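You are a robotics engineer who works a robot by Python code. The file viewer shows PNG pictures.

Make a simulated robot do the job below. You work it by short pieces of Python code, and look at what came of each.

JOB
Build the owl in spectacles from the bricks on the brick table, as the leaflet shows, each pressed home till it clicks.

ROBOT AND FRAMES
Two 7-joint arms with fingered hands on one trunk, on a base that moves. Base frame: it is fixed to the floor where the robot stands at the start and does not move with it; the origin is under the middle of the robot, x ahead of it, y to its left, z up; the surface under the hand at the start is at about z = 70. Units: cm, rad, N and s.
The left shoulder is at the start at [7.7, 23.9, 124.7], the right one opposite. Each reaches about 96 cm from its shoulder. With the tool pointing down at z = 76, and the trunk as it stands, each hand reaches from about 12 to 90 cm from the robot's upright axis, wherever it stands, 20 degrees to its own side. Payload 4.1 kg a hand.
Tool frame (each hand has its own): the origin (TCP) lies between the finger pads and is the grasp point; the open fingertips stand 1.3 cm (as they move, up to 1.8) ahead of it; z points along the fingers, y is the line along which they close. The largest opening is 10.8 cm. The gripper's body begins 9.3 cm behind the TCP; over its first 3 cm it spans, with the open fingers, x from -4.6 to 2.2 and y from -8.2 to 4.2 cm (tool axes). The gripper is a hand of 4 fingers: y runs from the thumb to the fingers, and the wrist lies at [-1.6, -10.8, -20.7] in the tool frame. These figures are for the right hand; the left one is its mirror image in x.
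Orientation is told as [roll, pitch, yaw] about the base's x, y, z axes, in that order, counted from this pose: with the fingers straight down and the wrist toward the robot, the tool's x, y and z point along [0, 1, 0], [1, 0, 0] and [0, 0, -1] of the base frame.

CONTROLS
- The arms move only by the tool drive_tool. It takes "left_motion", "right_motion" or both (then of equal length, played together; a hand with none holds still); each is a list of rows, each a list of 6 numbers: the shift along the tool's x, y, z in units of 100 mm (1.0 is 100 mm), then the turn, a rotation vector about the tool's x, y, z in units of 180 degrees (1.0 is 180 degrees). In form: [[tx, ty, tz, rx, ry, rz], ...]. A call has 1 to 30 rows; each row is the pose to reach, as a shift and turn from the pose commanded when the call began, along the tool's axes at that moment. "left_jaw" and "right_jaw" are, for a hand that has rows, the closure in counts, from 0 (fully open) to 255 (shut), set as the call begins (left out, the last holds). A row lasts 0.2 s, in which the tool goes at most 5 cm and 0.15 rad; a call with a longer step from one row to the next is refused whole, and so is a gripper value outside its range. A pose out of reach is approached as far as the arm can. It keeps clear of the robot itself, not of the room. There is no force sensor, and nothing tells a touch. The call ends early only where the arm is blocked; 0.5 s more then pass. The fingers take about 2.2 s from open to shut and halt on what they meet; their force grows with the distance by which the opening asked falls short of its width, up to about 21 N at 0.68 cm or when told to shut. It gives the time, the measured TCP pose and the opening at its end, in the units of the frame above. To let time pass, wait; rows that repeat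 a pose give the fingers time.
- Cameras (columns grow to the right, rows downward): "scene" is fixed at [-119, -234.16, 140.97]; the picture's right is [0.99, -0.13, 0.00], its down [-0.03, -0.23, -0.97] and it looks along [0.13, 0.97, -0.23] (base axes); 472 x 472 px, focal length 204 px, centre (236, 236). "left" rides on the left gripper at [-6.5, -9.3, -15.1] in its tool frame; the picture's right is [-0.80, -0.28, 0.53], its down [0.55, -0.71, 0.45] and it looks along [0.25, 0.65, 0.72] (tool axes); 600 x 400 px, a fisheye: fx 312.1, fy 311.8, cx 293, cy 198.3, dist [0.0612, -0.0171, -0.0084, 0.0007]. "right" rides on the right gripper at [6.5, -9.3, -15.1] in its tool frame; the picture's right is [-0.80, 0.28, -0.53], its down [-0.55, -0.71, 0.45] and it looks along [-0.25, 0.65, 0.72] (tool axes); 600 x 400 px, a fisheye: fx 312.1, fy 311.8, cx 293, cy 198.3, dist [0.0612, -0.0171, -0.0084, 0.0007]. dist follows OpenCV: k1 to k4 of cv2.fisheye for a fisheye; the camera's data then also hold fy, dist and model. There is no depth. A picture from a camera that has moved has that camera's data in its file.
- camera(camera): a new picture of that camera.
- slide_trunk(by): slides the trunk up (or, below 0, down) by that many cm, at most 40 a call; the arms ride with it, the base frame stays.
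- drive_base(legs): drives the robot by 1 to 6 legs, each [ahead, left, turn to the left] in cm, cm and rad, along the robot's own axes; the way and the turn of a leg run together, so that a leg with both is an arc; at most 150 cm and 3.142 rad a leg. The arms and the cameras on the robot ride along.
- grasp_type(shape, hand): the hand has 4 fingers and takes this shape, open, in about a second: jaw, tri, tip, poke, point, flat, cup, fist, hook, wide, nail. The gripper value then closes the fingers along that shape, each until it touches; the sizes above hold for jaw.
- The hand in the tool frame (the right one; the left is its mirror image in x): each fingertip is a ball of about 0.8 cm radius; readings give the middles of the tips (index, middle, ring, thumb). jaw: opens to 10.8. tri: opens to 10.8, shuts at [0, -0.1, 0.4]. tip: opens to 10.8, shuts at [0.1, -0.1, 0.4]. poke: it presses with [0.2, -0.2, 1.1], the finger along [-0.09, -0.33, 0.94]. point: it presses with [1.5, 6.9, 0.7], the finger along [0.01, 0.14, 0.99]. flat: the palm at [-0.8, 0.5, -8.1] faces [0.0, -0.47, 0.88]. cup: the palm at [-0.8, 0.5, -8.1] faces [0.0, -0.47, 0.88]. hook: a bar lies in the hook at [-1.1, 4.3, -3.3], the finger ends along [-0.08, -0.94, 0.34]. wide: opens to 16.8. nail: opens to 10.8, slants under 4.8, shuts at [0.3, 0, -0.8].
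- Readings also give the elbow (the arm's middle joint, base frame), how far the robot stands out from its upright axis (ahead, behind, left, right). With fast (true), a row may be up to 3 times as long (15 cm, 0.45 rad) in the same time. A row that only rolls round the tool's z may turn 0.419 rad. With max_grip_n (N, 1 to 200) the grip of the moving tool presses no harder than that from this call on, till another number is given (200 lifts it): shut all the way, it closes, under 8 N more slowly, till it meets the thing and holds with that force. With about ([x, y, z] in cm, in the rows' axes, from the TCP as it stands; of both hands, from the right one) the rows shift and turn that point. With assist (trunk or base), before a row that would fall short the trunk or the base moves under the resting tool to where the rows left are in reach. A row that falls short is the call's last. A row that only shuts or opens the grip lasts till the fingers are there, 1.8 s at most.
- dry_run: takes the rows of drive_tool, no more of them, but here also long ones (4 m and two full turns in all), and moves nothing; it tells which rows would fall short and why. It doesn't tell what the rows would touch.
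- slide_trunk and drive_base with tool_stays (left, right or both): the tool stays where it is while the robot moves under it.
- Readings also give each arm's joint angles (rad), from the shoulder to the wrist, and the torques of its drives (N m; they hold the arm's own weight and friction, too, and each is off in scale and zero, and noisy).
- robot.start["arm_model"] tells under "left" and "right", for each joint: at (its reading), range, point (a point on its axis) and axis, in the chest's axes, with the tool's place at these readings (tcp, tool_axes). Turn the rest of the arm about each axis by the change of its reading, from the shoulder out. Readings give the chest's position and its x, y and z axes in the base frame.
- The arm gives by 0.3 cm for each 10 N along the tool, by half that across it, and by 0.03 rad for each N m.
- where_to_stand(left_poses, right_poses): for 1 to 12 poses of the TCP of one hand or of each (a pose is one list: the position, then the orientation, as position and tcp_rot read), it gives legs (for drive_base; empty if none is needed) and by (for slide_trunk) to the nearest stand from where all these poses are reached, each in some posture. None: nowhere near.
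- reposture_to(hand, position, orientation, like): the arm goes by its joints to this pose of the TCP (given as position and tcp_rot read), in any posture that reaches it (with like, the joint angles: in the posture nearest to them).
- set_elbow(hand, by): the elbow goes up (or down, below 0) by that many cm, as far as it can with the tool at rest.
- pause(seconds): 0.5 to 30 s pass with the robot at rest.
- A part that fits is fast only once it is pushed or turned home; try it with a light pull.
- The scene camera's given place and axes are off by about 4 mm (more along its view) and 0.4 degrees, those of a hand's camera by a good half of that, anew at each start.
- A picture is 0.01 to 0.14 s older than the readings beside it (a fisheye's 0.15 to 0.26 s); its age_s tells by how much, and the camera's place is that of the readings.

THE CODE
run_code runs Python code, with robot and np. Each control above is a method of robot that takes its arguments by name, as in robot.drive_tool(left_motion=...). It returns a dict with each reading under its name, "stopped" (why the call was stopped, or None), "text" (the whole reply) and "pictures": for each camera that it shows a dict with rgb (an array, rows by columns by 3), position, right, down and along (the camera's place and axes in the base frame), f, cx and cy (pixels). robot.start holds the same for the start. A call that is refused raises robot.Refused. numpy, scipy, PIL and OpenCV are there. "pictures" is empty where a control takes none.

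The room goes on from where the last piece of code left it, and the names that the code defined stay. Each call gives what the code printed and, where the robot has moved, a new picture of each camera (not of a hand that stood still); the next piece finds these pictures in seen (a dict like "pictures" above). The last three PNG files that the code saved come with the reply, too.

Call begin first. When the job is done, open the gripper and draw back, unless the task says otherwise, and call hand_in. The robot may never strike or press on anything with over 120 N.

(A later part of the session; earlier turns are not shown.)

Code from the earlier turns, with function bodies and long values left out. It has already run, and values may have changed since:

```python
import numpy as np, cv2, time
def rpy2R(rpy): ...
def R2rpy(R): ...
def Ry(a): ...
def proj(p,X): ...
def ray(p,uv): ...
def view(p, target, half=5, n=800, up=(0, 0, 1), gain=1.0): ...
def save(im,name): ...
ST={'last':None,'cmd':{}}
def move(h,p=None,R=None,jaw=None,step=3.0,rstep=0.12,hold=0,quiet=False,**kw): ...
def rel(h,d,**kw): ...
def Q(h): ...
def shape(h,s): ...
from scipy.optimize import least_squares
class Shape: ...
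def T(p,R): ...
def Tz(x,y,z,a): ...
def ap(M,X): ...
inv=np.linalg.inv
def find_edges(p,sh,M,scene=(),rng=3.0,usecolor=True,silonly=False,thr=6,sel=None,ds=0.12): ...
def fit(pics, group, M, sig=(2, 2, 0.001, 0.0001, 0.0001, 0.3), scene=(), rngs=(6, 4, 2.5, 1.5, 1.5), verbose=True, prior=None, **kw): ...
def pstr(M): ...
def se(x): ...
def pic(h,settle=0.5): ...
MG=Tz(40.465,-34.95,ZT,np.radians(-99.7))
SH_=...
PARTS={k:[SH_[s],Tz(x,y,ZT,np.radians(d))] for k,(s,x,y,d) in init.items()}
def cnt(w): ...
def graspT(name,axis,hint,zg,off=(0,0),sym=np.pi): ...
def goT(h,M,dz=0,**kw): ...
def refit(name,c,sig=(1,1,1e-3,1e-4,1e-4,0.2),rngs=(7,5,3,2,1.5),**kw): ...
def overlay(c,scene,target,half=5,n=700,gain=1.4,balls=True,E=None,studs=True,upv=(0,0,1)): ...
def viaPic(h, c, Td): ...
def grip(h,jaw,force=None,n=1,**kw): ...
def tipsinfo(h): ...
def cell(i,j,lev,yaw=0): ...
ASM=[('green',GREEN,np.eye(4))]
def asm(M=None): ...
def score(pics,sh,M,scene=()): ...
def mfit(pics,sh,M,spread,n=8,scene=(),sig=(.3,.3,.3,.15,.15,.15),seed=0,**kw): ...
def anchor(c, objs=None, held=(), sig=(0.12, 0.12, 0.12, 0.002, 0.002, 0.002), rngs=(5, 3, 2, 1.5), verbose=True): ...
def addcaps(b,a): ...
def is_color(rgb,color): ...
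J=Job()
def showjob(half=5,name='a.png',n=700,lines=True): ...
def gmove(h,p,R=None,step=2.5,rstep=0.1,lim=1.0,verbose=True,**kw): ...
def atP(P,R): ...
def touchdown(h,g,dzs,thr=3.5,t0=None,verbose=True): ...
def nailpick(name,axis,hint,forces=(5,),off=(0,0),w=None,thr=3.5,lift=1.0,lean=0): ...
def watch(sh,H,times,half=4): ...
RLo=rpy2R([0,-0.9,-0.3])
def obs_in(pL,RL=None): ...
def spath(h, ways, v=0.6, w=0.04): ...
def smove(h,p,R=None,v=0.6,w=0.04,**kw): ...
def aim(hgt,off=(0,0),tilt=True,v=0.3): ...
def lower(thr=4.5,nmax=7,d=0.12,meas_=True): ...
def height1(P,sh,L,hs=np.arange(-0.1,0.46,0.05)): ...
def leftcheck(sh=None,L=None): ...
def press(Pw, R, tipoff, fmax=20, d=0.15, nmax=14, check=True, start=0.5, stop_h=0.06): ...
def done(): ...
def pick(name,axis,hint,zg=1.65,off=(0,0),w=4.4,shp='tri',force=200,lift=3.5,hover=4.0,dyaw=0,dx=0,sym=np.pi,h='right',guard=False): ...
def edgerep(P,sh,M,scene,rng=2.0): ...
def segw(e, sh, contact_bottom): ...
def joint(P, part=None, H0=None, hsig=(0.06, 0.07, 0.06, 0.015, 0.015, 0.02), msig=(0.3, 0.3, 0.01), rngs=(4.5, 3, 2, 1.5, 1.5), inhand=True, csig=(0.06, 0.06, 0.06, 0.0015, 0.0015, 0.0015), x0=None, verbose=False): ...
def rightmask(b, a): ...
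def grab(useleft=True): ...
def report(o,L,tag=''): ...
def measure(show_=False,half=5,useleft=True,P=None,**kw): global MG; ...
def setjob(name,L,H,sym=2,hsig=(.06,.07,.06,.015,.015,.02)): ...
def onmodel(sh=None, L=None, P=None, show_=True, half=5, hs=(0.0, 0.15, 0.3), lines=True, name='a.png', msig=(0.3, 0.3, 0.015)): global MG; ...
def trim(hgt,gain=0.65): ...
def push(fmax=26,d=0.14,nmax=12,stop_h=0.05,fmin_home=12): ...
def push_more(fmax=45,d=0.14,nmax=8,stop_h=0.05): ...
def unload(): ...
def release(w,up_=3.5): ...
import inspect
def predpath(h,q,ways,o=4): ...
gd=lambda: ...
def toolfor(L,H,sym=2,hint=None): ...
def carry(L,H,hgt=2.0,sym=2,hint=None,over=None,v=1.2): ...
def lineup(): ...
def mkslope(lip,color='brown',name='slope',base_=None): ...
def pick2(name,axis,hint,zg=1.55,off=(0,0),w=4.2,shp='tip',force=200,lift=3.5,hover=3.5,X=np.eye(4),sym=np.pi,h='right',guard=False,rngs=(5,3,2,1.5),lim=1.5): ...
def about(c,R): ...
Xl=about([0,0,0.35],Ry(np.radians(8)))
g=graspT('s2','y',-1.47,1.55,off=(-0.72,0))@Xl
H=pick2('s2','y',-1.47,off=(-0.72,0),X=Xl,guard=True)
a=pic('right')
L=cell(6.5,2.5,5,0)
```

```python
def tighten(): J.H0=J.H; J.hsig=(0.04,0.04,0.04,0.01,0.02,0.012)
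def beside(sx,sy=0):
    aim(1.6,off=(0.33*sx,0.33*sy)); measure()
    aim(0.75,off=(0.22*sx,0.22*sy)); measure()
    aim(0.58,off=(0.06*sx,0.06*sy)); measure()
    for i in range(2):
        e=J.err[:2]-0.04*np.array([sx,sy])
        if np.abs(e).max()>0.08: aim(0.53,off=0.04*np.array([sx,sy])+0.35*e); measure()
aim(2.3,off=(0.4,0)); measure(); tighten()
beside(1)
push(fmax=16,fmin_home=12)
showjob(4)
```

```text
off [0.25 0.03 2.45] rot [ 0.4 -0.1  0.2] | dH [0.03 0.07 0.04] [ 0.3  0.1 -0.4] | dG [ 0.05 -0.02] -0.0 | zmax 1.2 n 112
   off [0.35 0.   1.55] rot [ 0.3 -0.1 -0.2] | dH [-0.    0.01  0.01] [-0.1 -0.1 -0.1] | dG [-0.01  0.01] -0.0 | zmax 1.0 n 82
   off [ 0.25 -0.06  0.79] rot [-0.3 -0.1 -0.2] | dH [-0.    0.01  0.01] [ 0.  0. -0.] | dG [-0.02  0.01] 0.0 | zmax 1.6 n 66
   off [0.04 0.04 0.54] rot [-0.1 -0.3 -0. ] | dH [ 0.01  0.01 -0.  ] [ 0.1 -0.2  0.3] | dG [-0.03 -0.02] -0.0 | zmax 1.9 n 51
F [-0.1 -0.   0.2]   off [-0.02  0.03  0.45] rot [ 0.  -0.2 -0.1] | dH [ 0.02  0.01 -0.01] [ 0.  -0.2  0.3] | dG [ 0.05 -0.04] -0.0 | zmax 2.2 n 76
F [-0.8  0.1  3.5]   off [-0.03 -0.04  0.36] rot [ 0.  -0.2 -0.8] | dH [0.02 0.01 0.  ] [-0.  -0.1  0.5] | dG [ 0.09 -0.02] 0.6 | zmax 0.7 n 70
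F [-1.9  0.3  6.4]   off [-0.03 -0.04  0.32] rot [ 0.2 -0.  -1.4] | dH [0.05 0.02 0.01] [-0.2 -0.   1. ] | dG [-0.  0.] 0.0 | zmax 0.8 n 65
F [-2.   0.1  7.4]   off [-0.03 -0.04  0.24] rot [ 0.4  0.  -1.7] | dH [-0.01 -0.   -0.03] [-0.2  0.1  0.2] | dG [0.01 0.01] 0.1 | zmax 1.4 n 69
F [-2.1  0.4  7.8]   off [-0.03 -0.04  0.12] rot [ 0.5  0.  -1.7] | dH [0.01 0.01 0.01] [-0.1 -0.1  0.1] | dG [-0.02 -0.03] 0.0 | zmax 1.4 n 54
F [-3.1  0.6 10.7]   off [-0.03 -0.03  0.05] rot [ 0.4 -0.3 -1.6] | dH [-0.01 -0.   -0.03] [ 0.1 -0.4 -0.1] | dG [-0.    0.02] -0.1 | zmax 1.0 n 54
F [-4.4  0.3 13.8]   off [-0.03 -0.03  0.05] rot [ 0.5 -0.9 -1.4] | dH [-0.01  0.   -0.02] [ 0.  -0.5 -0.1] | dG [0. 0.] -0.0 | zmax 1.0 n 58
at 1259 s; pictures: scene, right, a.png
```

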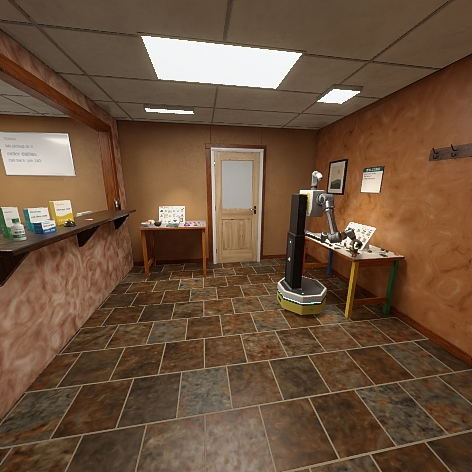

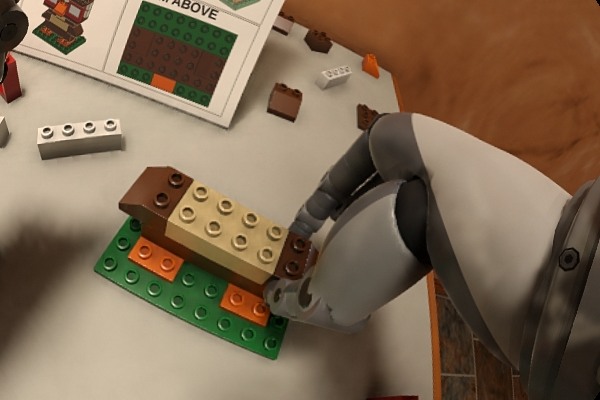

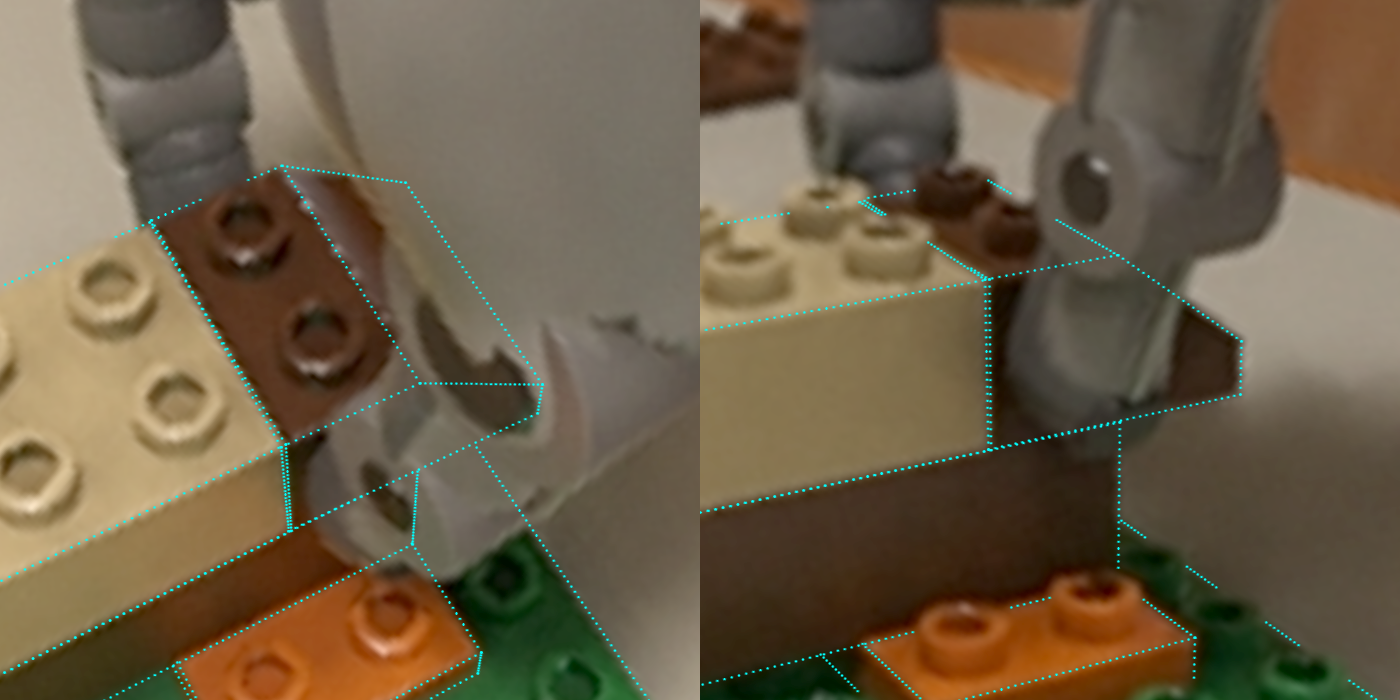

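```python
push_more(fmax=17,nmax=3,stop_h=-1)
release(4.4)
onmodel(half=5)
```

```text
F [-6.2  0.  17.2]   off [-0.03 -0.02  0.04] rot [ 0.4 -1.2 -1.3] | dH [-0.    0.01 -0.01] [ 0.1 -0.3 -0.2] | dG [ 0.01 -0.  ] 0.0 | zmax 1.1 n 46
unloaded [-0.6  0.1  1. ]
  seat off [-0.01  0.    0.04] rot [-0.1 -1.8 -0.1] | dH [-0.01  0.    0.04] [-0.1 -1.8 -0.1] | dG [-0.15 -0.08] 0.2 | zmax 2.3 n 104
   corner heights [-0.01  0.09 -0.02  0.08] [1279, 1278, 1277]
at 1268 s; pictures: scene, right, a.png
```

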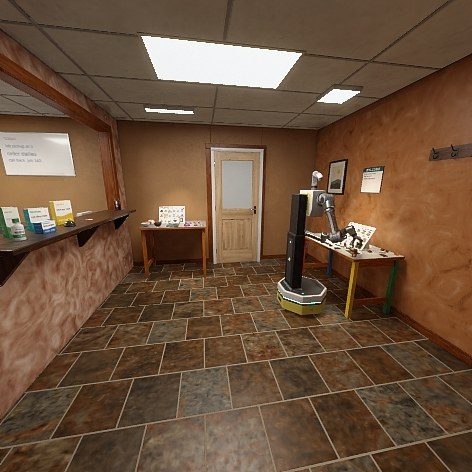

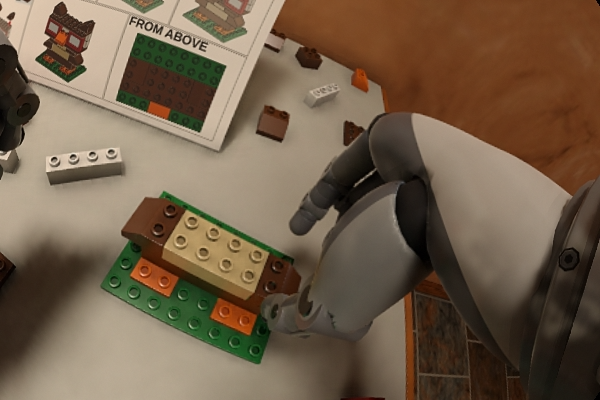

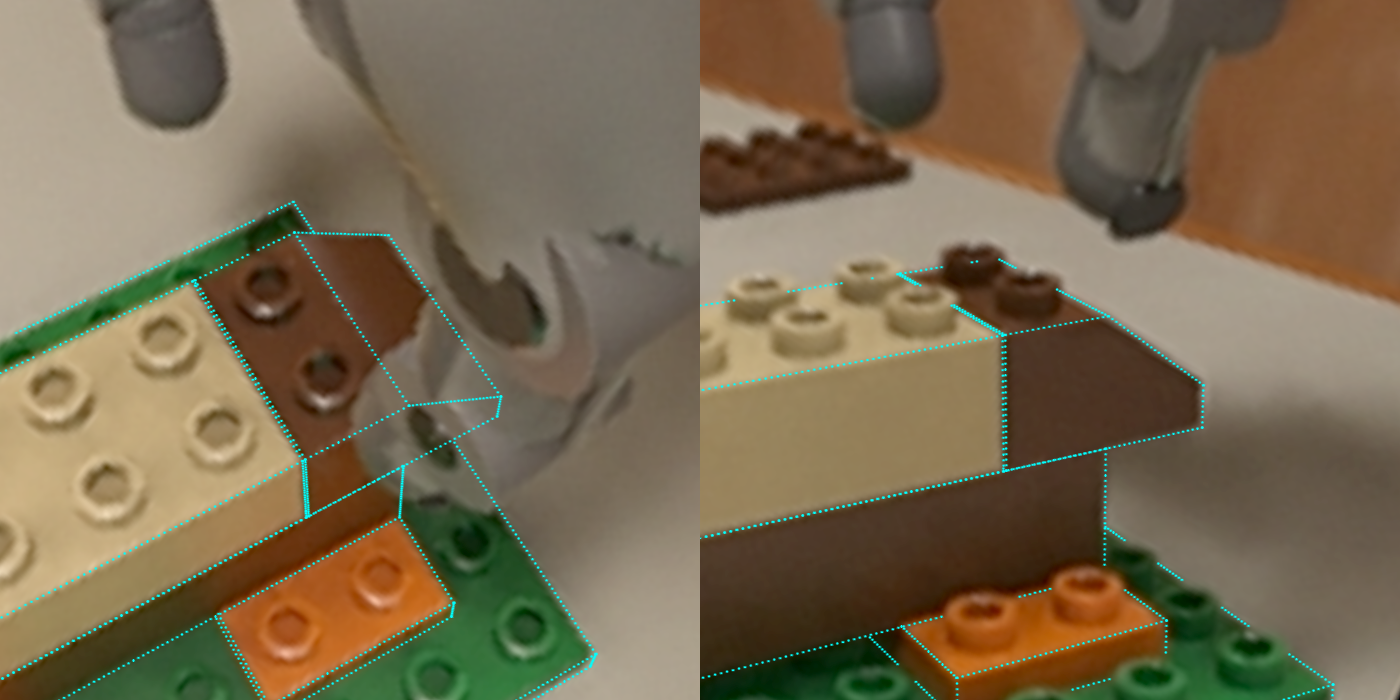

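```python
done()
best=[]
for lip in [0.64,0.68,0.72,0.76]:
  for xt in [0,0.05,0.1]:
    s=mkslope(lip); V=s.V.copy(); k=(np.abs(V[:,0])<0.2); V[k,0]=xt; s=Shape(V,s.studs,'brown','slope')
    best.append((round(score(J.P,s,MG@J.L,asm()[:-1]),1),lip,xt))
print(sorted(best)[::-1][:6])
move('left',[30,12,88],[0,-0.4,-0.4],quiet=True)
smove('right',[36,-30,82],rpy2R([0,0,0.1]),v=1.5,w=0.08)
move('right',[30,-12,80],[0,0,0.33],quiet=True); print(Q('right'))
H=pick2('bA','x',0.33); print(pstr(H),Q('right'))
a=pic('right'); save(np.hstack([overlay(ST['hoverpic'],[tuple(PARTS['bA'])],PARTS['bA'][1][:3,3],5,600),overlay(a,[(SH_['b22'],a['T']@H)],a['T'][:3,3],5,600)]),'a.png')
```

```text
[(np.float64(67.4), 0.64, 0.05), (np.float64(67.3), 0.68, 0.05), (np.float64(61.6), 0.72, 0.05), (np.float64(61.0), 0.64, 0.1), (np.float64(59.9), 0.68, 0.1), (np.float64(58.3), 0.68, 0)]
[ 0.182  0.147 -1.192  1.923 -0.304 -1.459  0.93 ]
fit [29.386 -8.839 70.000 | 0.0 -0.0 18.34] n 88 med 0.16 sd [0.011 0.01  0.001 0.    0.    0.007]
grasp err [ 0.1   0.05 -0.15]
w 2.29 [[-0.08, 1.79, 0.32], [-0.92, -0.28, -6.32], [-2.66, -0.49, -7.11], [-0.1, -2.06, 0.34]]
[0.012 -0.060 1.694 | 180.0 0.5 90.04] [ 0.171  0.098 -1.229  1.744 -0.344 -1.342  1.009]
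at 1284 s; pictures: scene, right, left, a.png
```

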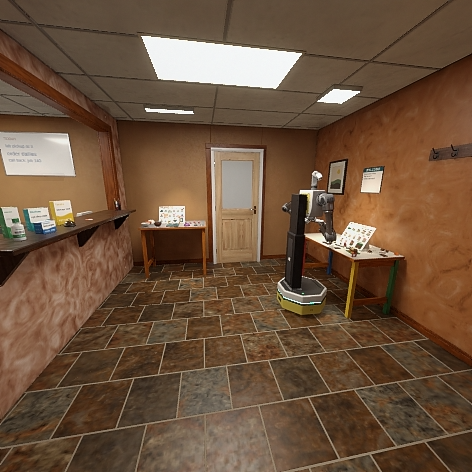

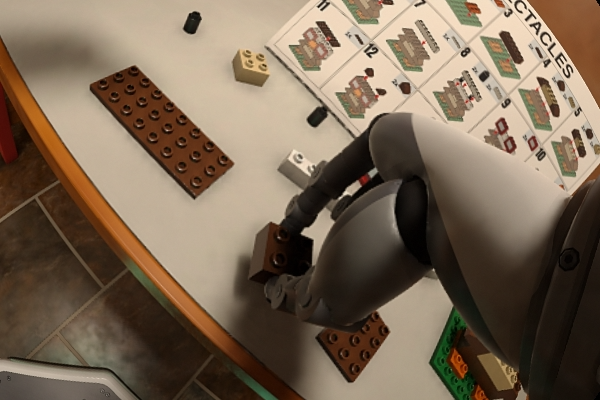

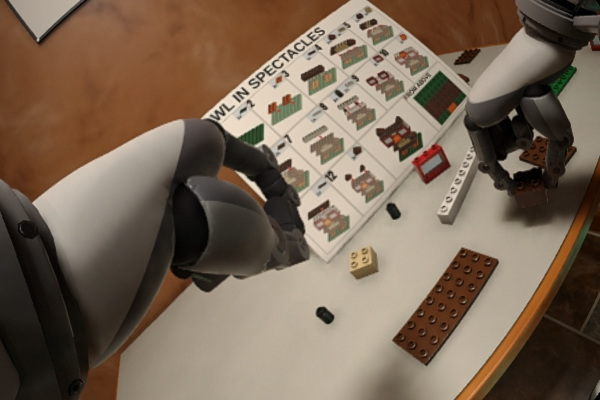

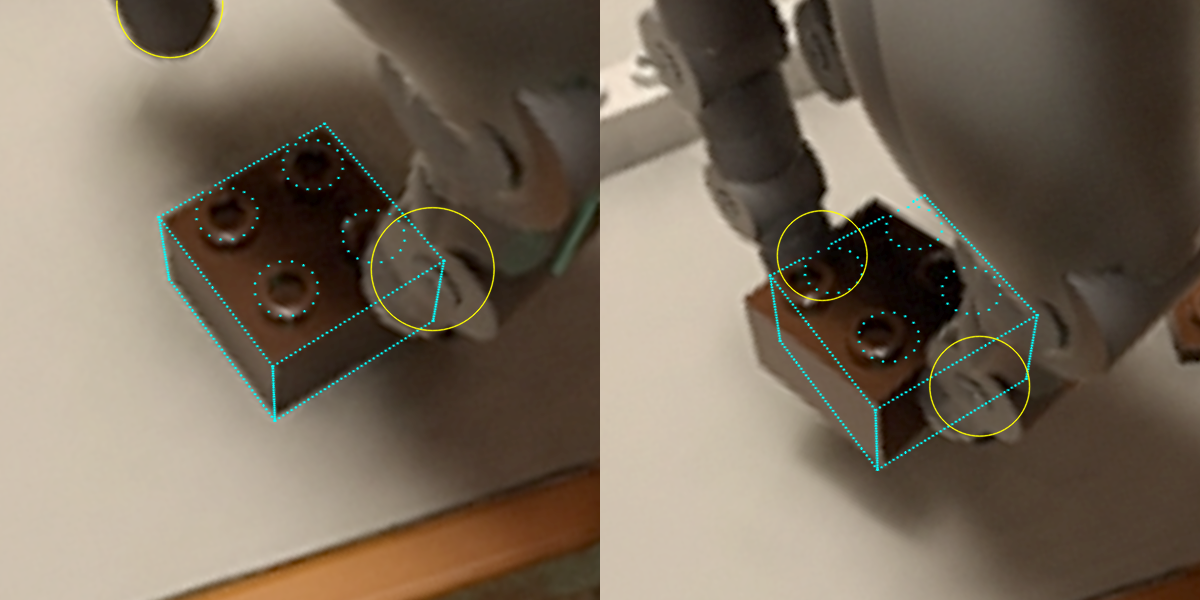

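```python
s=mkslope(0.66); V=s.V.copy(); V[np.abs(V[:,0])<0.2,0]=0.05; SH_['sl']=Shape(V,s.studs,'brown','slope'); SH_['beak']=Shape(V,s.studs,'orange','beak')
for n in ['s3','s4']: PARTS[n][0]=SH_['sl']
PARTS['beak'][0]=SH_['beak']
for i,(n,s_,L_) in enumerate(ASM):
    if n in('s1','s2'): ASM[i]=(n,SH_['sl'],L_)
a=pic('right'); b=addcaps(pic('left',0),a)
M=mfit([a],SH_['b22'],a['T']@H@Tz(0,0,0,0.2),(.2,.2,.1,.1,.1,.15),n=16); Hn=inv(a['T'])@M; print(pstr(inv(H)@Hn),pstr(Hn)); tipsinfo('right')
save(np.hstack([overlay(p,[(SH_['b22'],M)],a['T'][:3,3],4,700,gain=2) for p in (a,b)]),'a.png')
```

```text
fit [29.470 -9.012 73.266 | -4.0 2.3 17.76] n 40 med 0.04 sd [0.071 0.028 0.101 0.018 0.014 0.008]
[0.282 -0.177 -0.080 | -4.1 2.3 -0.57] [-0.165 0.223 1.772 | 175.9 -1.8 90.61]
w 2.14 [[0.06, 1.82, 0.43], [-0.92, -0.28, -6.32], [-2.66, -0.49, -7.11], [-0.15, -2.02, 0.2]]
at 1285 s; pictures: scene, a.png
```

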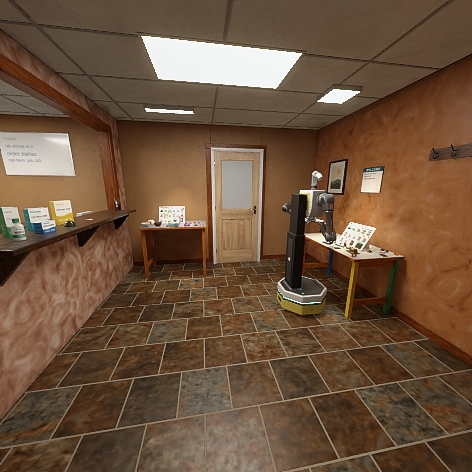

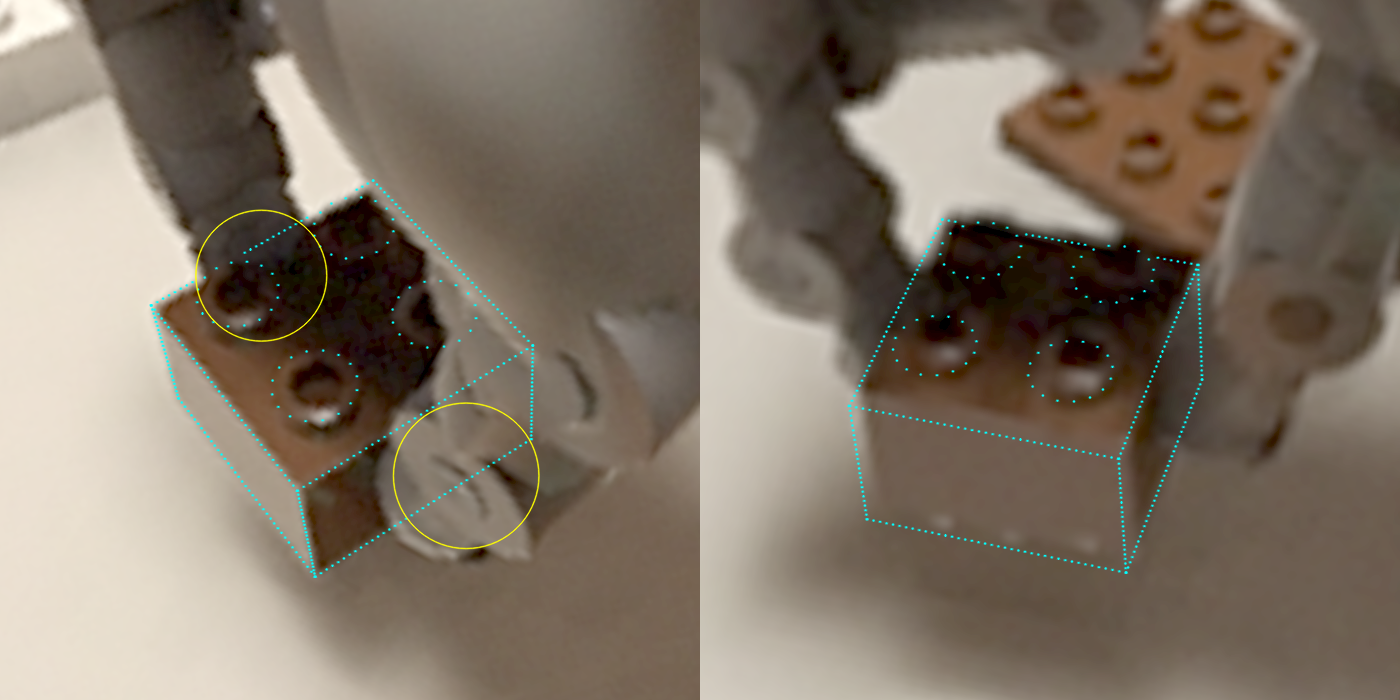

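```python
H=Hn; L=cell(1.5,2.5,8)
carry(L,H,hgt=2.0,sym=4,over=2.6)
obs_in([38.5,-17.5,82])
setjob('bA',L,H,sym=4,hsig=(0.2,0.2,0.15,0.06,0.06,0.05))
measure(True,5); tipsinfo('right')
```

```text
right [ 40.41 -31.62  78.81] [ 0.103  0.379 -0.815  1.965 -0.222 -1.34   1.089]
left [ 38.55 -17.51  82.13] [-0.08   0.363 -0.846  1.628 -1.784 -0.564  2.04 ] [-4.11, 15.95, 92.43] [15.6 20.  45.  76.5]
   off [-0.12 -0.19  2.16] rot [-0.3  0.6  1.2] | dH [ 0.08 -0.14 -0.15] [ 0.2  0.6 -1.4] | dG [0.03 0.04] 0.1 | zmax 1.1 n 144
w 2.57 [[0.73, 1.77, 0.49], [-0.92, -0.28, -6.32], [-2.66, -0.49, -7.11], [-0.13, -1.89, 0.17]]
at 1297 s; pictures: scene, right, left, a.png
```

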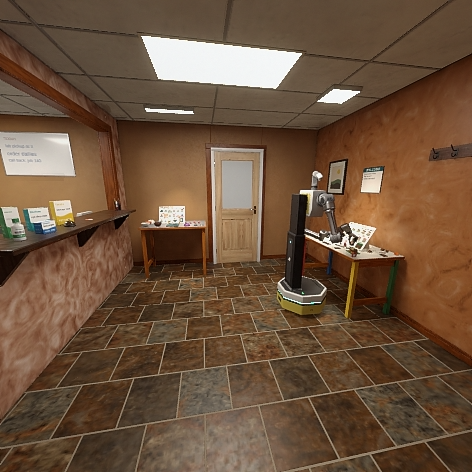

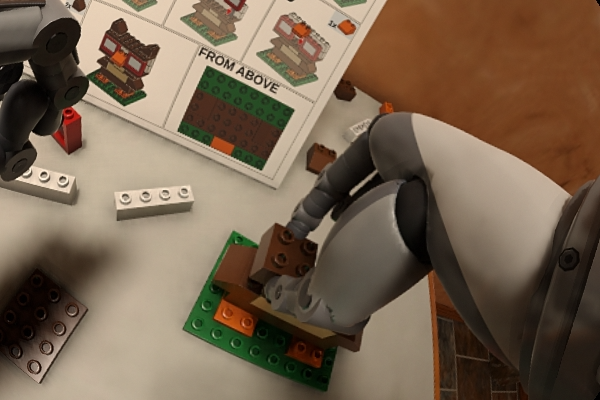

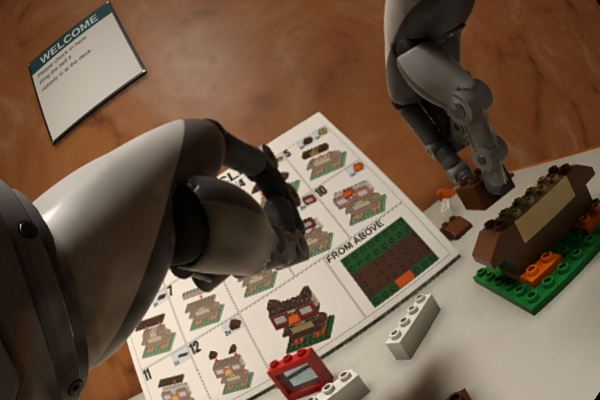

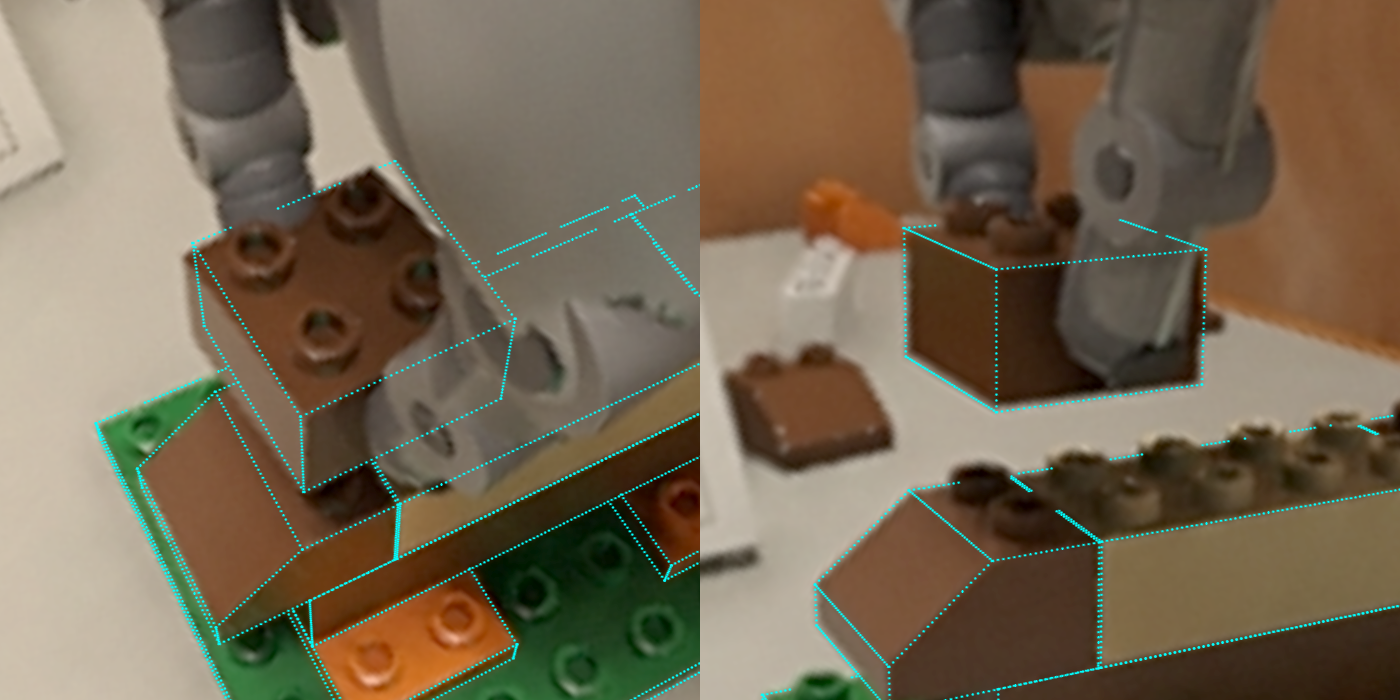

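```python
grip('right',255,force=12,n=3); tipsinfo('right')
for k in range(2):
    a=pic('right'); b=addcaps(pic('left',0),a)
    M=mfit([a,b],SH_['b22'],a['T']@J.H,(.15,.15,.1,.05,.05,.12),n=14,scene=asm()); Hn=inv(a['T'])@M; print(pstr(inv(MG@J.L)@M),pstr(Hn)); tipsinfo('right')
save(np.hstack([overlay(p,[(SH_['b22'],M)],M[:3,3]+[0,0,1],4,700,gain=2,balls=False) for p in (a,b)]),'a.png')
```

```text
w 2.44 [[0.04, 1.82, 0.44], [-0.92, -0.28, -6.32], [-2.66, -0.49, -7.11], [-0.06, -2.13, 0.3]]
fit [40.453 -31.712 77.341 | 0.4 -0.5 -6.40] n 138 med 0.14 sd [0.025 0.019 0.015 0.01  0.007 0.009]
[-0.122 0.076 2.221 | 0.4 -0.5 1.06] [-0.297 0.068 1.529 | 176.2 -1.3 89.34]
w 2.44 [[0.04, 1.82, 0.44], [-0.92, -0.28, -6.32], [-2.66, -0.49, -7.11], [-0.06, -2.13, 0.3]]
fit [40.411 -31.686 77.350 | 0.6 -0.2 -6.72] n 139 med 0.17 sd [0.029 0.021 0.015 0.01  0.008 0.009]
[-0.166 0.096 2.229 | 0.6 -0.2 0.74] [-0.276 0.024 1.521 | 176.5 -1.6 89.68]
w 2.44 [[0.04, 1.82, 0.44], [-0.92, -0.28, -6.32], [-2.66, -0.49, -7.11], [-0.06, -2.13, 0.3]]
at 1300 s; pictures: scene, a.png
```

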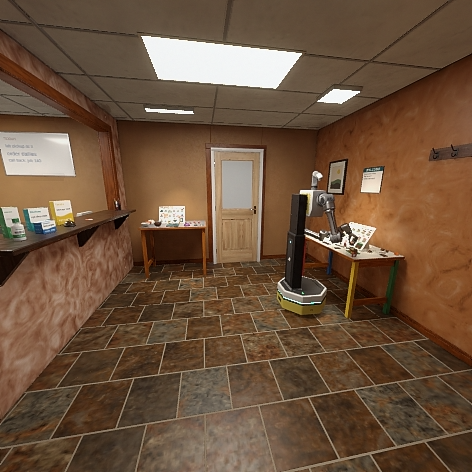

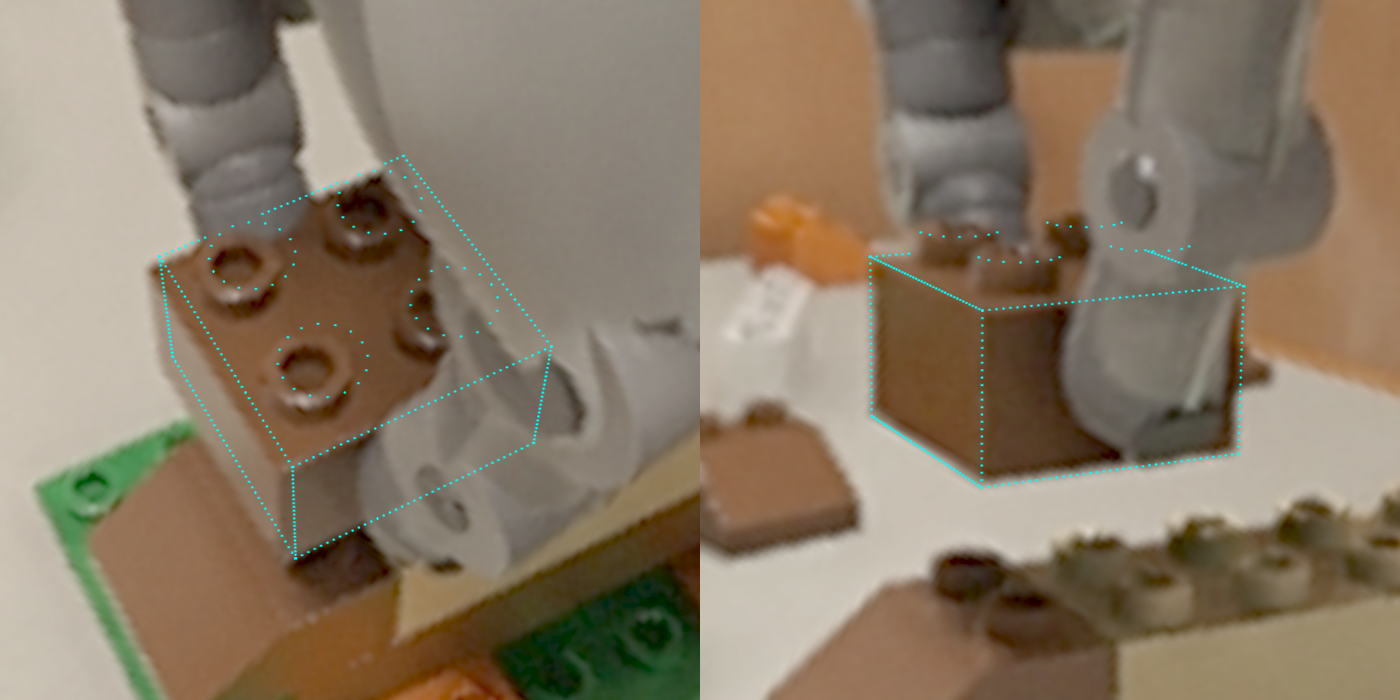

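```python
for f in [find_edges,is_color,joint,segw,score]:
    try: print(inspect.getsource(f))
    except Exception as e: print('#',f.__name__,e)
M0=MG@T([-0.2,-0.15,0],np.eye(3))@inv(MG)@M
M2=fit([a,b],SH_['b22'],M0,sig=(.3,.3,.3,.1,.1,.1),scene=asm(),rngs=(3,2,1.5,1.5),usecolor=False); print(pstr(inv(MG@J.L)@M2),pstr(inv(a['T'])@M2))
save(np.hstack([overlay(p,[(SH_['b22'],M2)],M[:3,3]+[0,0,1],4,700,gain=2,balls=False) for p in (a,b)]),'a.png')
```

```text
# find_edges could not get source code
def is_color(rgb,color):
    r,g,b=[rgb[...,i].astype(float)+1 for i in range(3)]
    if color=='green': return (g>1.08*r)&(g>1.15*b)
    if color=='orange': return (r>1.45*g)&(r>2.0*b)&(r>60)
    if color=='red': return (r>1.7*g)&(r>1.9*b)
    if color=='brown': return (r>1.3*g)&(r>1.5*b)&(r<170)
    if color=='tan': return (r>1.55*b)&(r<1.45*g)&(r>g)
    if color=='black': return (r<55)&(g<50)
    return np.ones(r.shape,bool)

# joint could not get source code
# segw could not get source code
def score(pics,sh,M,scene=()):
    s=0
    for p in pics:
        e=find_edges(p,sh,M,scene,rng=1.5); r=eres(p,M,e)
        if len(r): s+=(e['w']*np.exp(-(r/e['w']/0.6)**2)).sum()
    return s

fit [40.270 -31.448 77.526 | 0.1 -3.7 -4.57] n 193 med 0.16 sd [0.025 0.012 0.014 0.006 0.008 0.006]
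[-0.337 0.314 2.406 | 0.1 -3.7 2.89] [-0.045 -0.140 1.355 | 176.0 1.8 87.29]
at 1300 s; pictures: a.png
```

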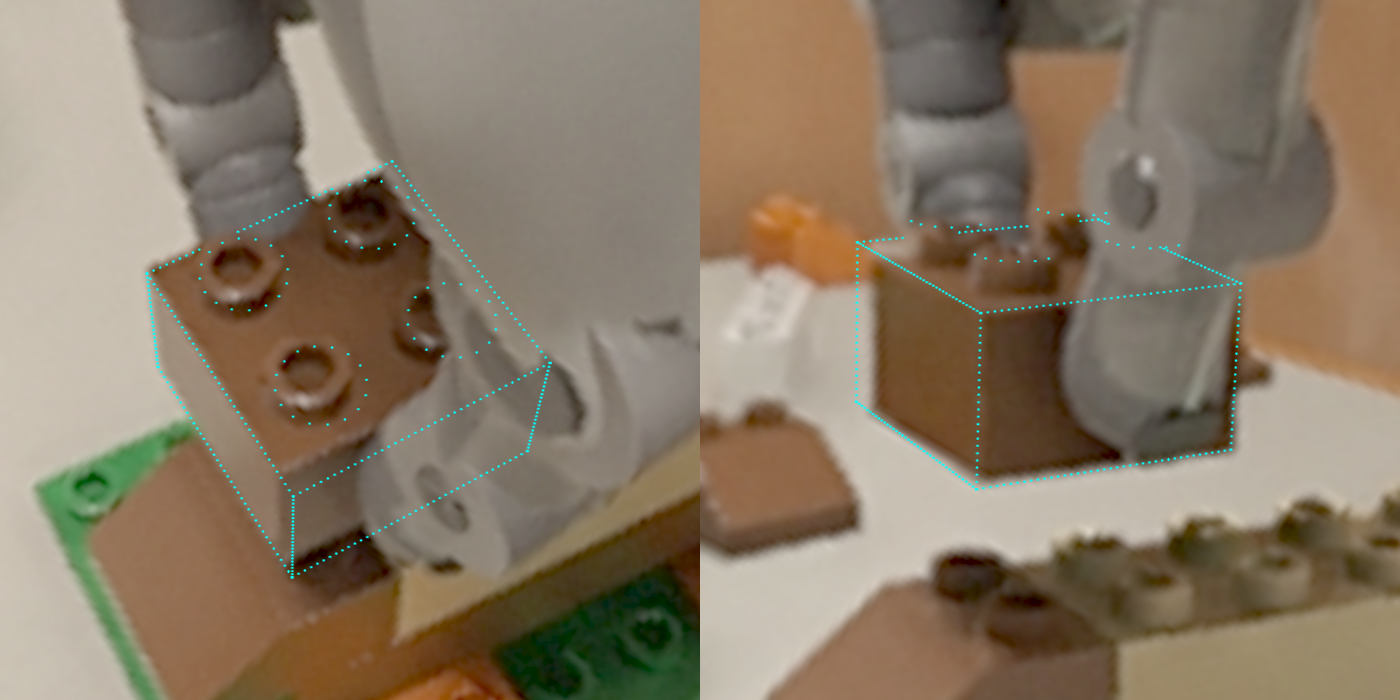

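```python
tg=M[:3,3]+[0,0,1]
vs=[view(p,tg,3.2,800,gain=2) for p in (a,b)]
print(vs[0].keys())
save(np.hstack([v['rgb'] for v in vs]),'a.png')
```

```text
dict_keys(['rgb', 'position', 'right', 'down', 'along', 'f', 'cx', 'cy'])
at 1300 s; pictures: a.png
```

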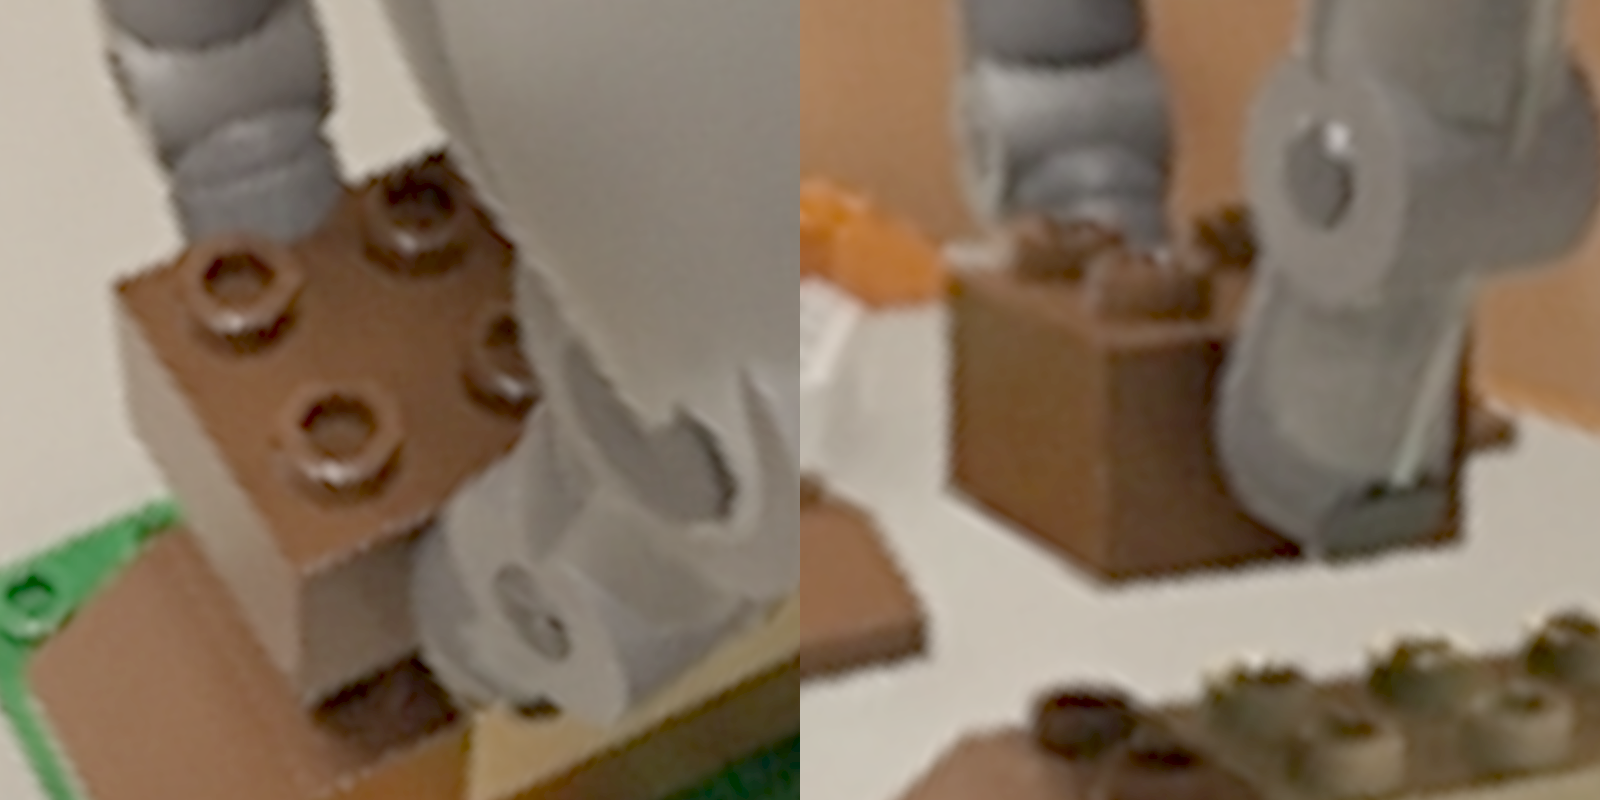

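```python
def pnp(obs,M0,scale=False):
    def res(x):
        Mx=M0@se(x[:6]); sc=1+x[6:9] if scale else np.ones(3)
        return np.concatenate([np.ravel(proj(v,ap(Mx,np.array([X])*sc)))-np.array(uv) for v,X,uv in obs])
    r=least_squares(res,np.zeros(9 if scale else 6)); print('res',r.fun.round(0),(1+r.x[6:]).round(3)); return M0@se(r.x[:6])
q=1.58
obs=[(vs[0],(-q,q,1.92),(115,288)),(vs[0],(-q,-q,1.92),(301,575)),(vs[0],(-q,-q,0),(303,707)),(vs[0],(-q,q,0),(132,432)),(vs[0],(q,q,1.92),(447,150)),
     (vs[1],(-q,q,1.92),(146,270)),(vs[1],(-q,-q,1.92),(305,347)),(vs[1],(-q,-q,0),(310,585)),(vs[1],(-q,q,0),(150,485)),(vs[1],(q,-q,0),(662,542))]
M0=MG@T([0,0,2.2],np.eye(3))@cell(1.5,2.5,8)
for sc in (False,True):
    Mp=pnp(obs,M0,sc); print(pstr(inv(MG@cell(1.5,2.5,8))@Mp))
for k in (slice(0,5),slice(5,10)):
    Mp=pnp(obs[k],M0); print(pstr(inv(MG@cell(1.5,2.5,8))@Mp))
print(pstr(J.L), SH_['b22'].V)
```

```text
res [  1.  -6.  11.   3.  15.   7.   5.  -3.  17. -15. -15.  -1.  -8. -11.
 -13.   7. -16.  14.   2.   3.] []
[-0.231 -0.302 2.267 | -1.2 1.0 1.61]
res [  7.   1.  12.   4.  15.  -1.   9.  -5.  10.  -4. -10.   4.  -7.  -4.
 -13.  -1. -12.   6. -11.  -3.] [0.962 0.975 0.946]
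[-0.270 -0.308 2.331 | -0.7 0.9 1.61]
res [-1.  1. -0. -0.  1. -1. -1. -1.  2.  1.] []
[-0.160 0.114 1.635 | -1.0 1.7 1.53]
res [ 2. -2.  3. -2. -3.  4.  0.  3. -2. -3.] []
[0.234 0.548 2.067 | 0.6 0.2 1.38]
[-3.200 0.000 5.120 | 0.0 0.0 90.00] [[-1.58 -1.58  0.  ]
 [-1.58 -1.58  1.92]
 [-1.58  1.58  0.  ]
 [-1.58  1.58  1.92]
 [ 1.58 -1.58  0.  ]
 [ 1.58 -1.58  1.92]
 [ 1.58  1.58  0.  ]
 [ 1.58  1.58  1.92]]
at 1300 s; pictures: none, as the robot has not moved
```

```python
def rawobs(p,v,X,uv):
    d=ray(v,np.array(uv,float)); d=np.ravel(d[-1] if isinstance(d,tuple) else d)
    return np.ravel(proj(p,np.array([np.array(v['position'])+20*d])))
aa=anchor(a,held=[(J.sh,Mp)]); bb=anchor(b,held=[(J.sh,Mp)])
obs2=[((aa if k<5 else bb),X,rawobs((a if k<5 else b),v,X,uv)) for k,(v,X,uv) in enumerate(obs)]
def pnp(obs,M0,scale=False):
    def res(x):
        Mx=M0@se(x[:6]); sc=1+x[6] if scale else 1
        return np.concatenate([np.ravel(proj(v,ap(Mx,(np.array([X])-[0,0,.96])*sc+[0,0,.96])))-np.array(uv) for v,X,uv in obs])
    r=least_squares(res,np.zeros(7 if scale else 6)); print('res',r.fun.round(1),(1+r.x[6:]).round(3)); return M0@se(r.x[:6])
Mp=pnp(obs2,M0,True); print(pstr(inv(MG@cell(1.5,2.5,8))@Mp), pstr(inv(aa['T'])@Mp))
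save(np.hstack([overlay(p,asm()+[(SH_['b22'],Mp)],M[:3,3]+[0,0,0],5,700,gain=2,balls=False) for p in (aa,bb)]),'a.png')
```

```text
 anchor right shift at model [-0.127 -0.047  0.062] rot [-0.07 -0.02 -0.07] n 604 med 0.19
 anchor left shift at model [ 0.065  0.06  -0.123] rot [0.06 0.05 0.07] n 810 med 0.16
res [-0.4  0.1 -0.4  0.1  0.4 -0.1  0.3 -0.3  0.   0.1  0.2 -0.2  0.  -0.7
 -0.2  0.3  0.2  0.5 -0.1  0.1] [0.965]
[-0.251 -0.281 2.166 | -0.2 1.0 1.45] [-0.074 0.026 1.656 | 178.0 3.0 178.82]
at 1300 s; pictures: a.png
```

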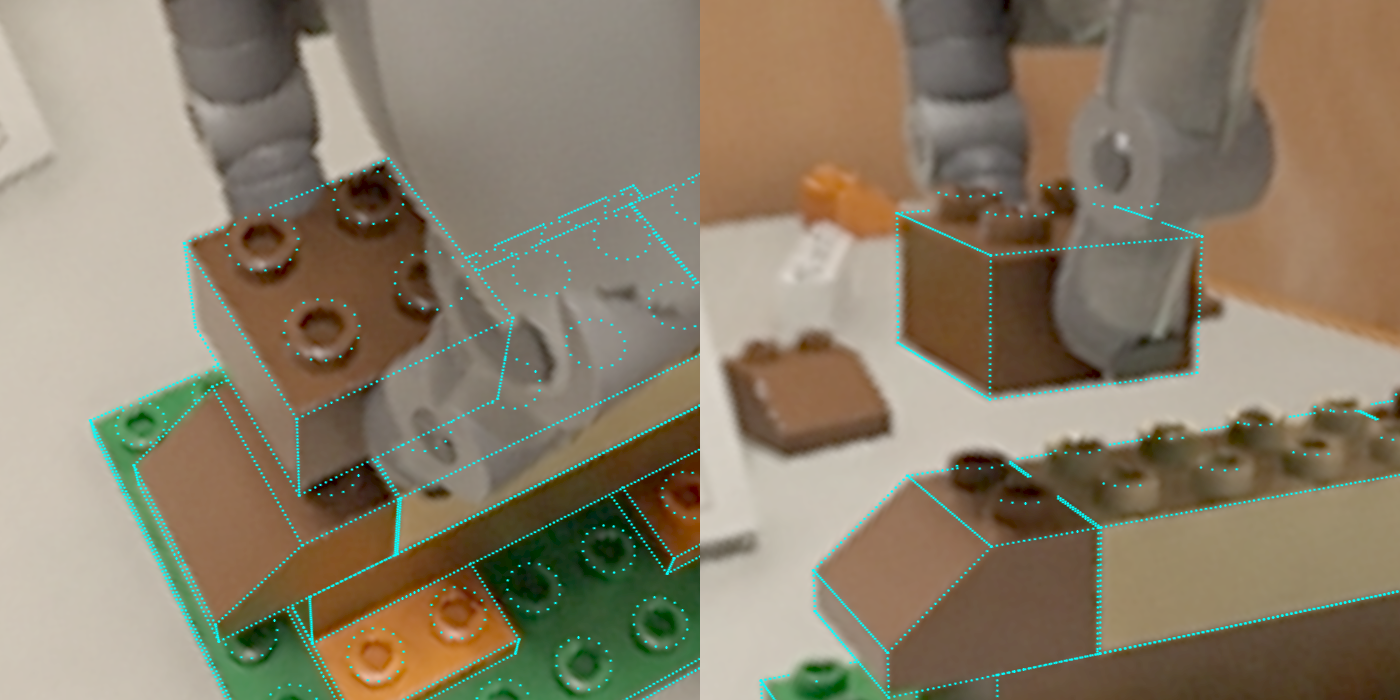

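```python
H=inv(aa['T'])@Mp; L=cell(1.5,2.5,8)
setjob('bA',L,H,sym=4,hsig=(0.04,0.04,0.04,0.012,0.015,0.012))
measure(); lineup(); showjob(4)
```

```text
off [-0.22 -0.22  2.15] rot [-0.2  1.2  1.3] | dH [-0.01  0.03 -0.02] [0.  0.2 0.3] | dG [ 0.04 -0.  ] -0.1 | zmax 1.3 n 144
   off [0.02 0.02 0.99] rot [ 0. -0.  0.] | dH [-0.01  0.03 -0.01] [-0.1  0.2  0.3] | dG [-0.04 -0.03] 0.1 | zmax 1.0 n 138
   off [ 0.01 -0.06  0.65] rot [-0.  -0.1  0. ] | dH [-0.01  0.03 -0.01] [-0.1  0.1  0.3] | dG [0.06 0.05] -0.0 | zmax 1.5 n 150
   off [ 0.01 -0.08  0.55] rot [ 0.  -0.1  0. ] | dH [-0.01  0.03 -0.02] [-0.1  0.1  0.3] | dG [-0. -0.] 0.0 | zmax 1.5 n 154
at 1306 s; pictures: scene, right, a.png
```

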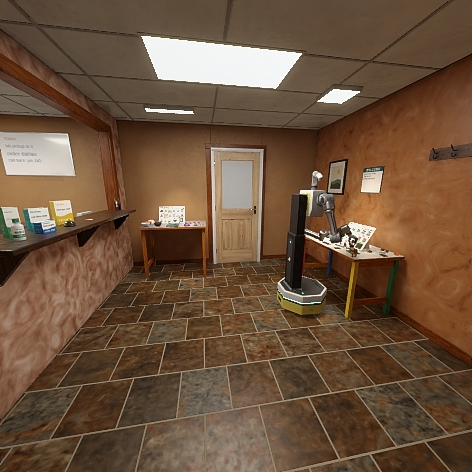

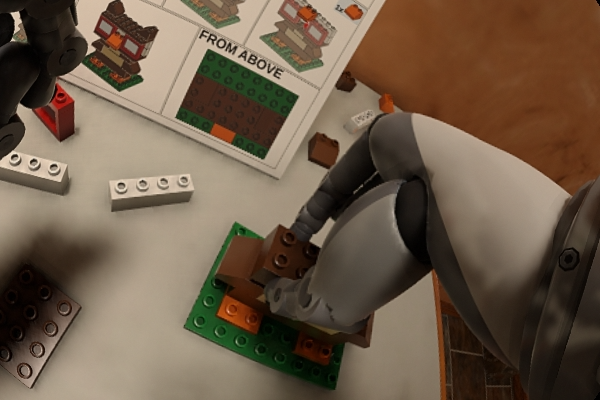

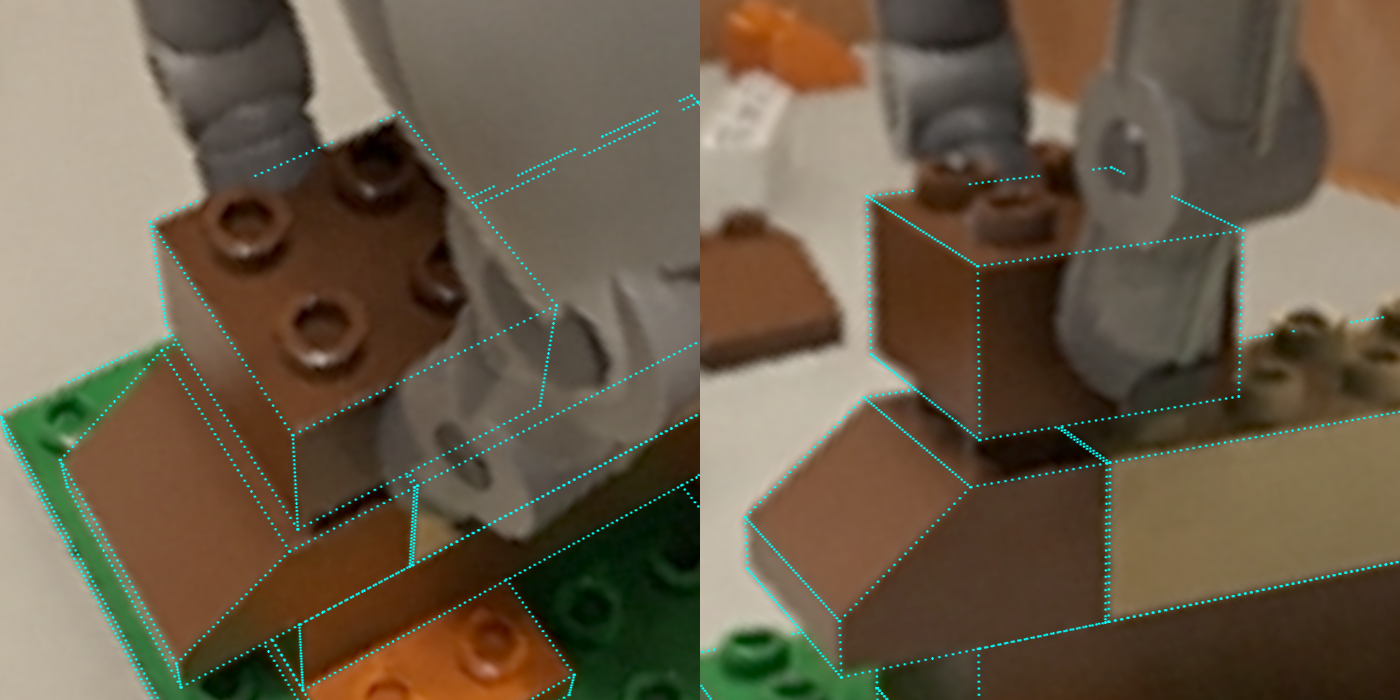

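```python
trim(0.5); measure()
push(fmax=21,fmin_home=14,nmax=13); tipsinfo('right')
showjob(4)
```

```text
off [-0.01  0.04  0.49] rot [-0.  -0.   0.1] | dH [-0.01  0.02 -0.01] [-0.1  0.2  0.3] | dG [-0.09  0.  ] -0.0 | zmax 1.2 n 147
F [-0.5 -0.1  1.4]   off [-0.03  0.12  0.45] rot [-0.2 -0.3  0.5] | dH [ 0.01  0.02 -0.01] [ 0.1 -0.  -0.2] | dG [0.03 0.01] 0.0 | zmax 1.3 n 158
F [-1.5 -0.8  5.7]   off [-0.03  0.12  0.43] rot [-0.3 -0.2  0.6] | dH [ 0.01  0.03 -0.03] [ 0.3  0.  -0.2] | dG [0. 0.] 0.0 | zmax 1.3 n 148
  on top of the studs
w 2.48 [[0.08, 1.8, 0.35], [-0.92, -0.28, -6.32], [-2.66, -0.49, -7.11], [-0.06, -2.13, 0.3]]
at 1312 s; pictures: scene, a.png
```

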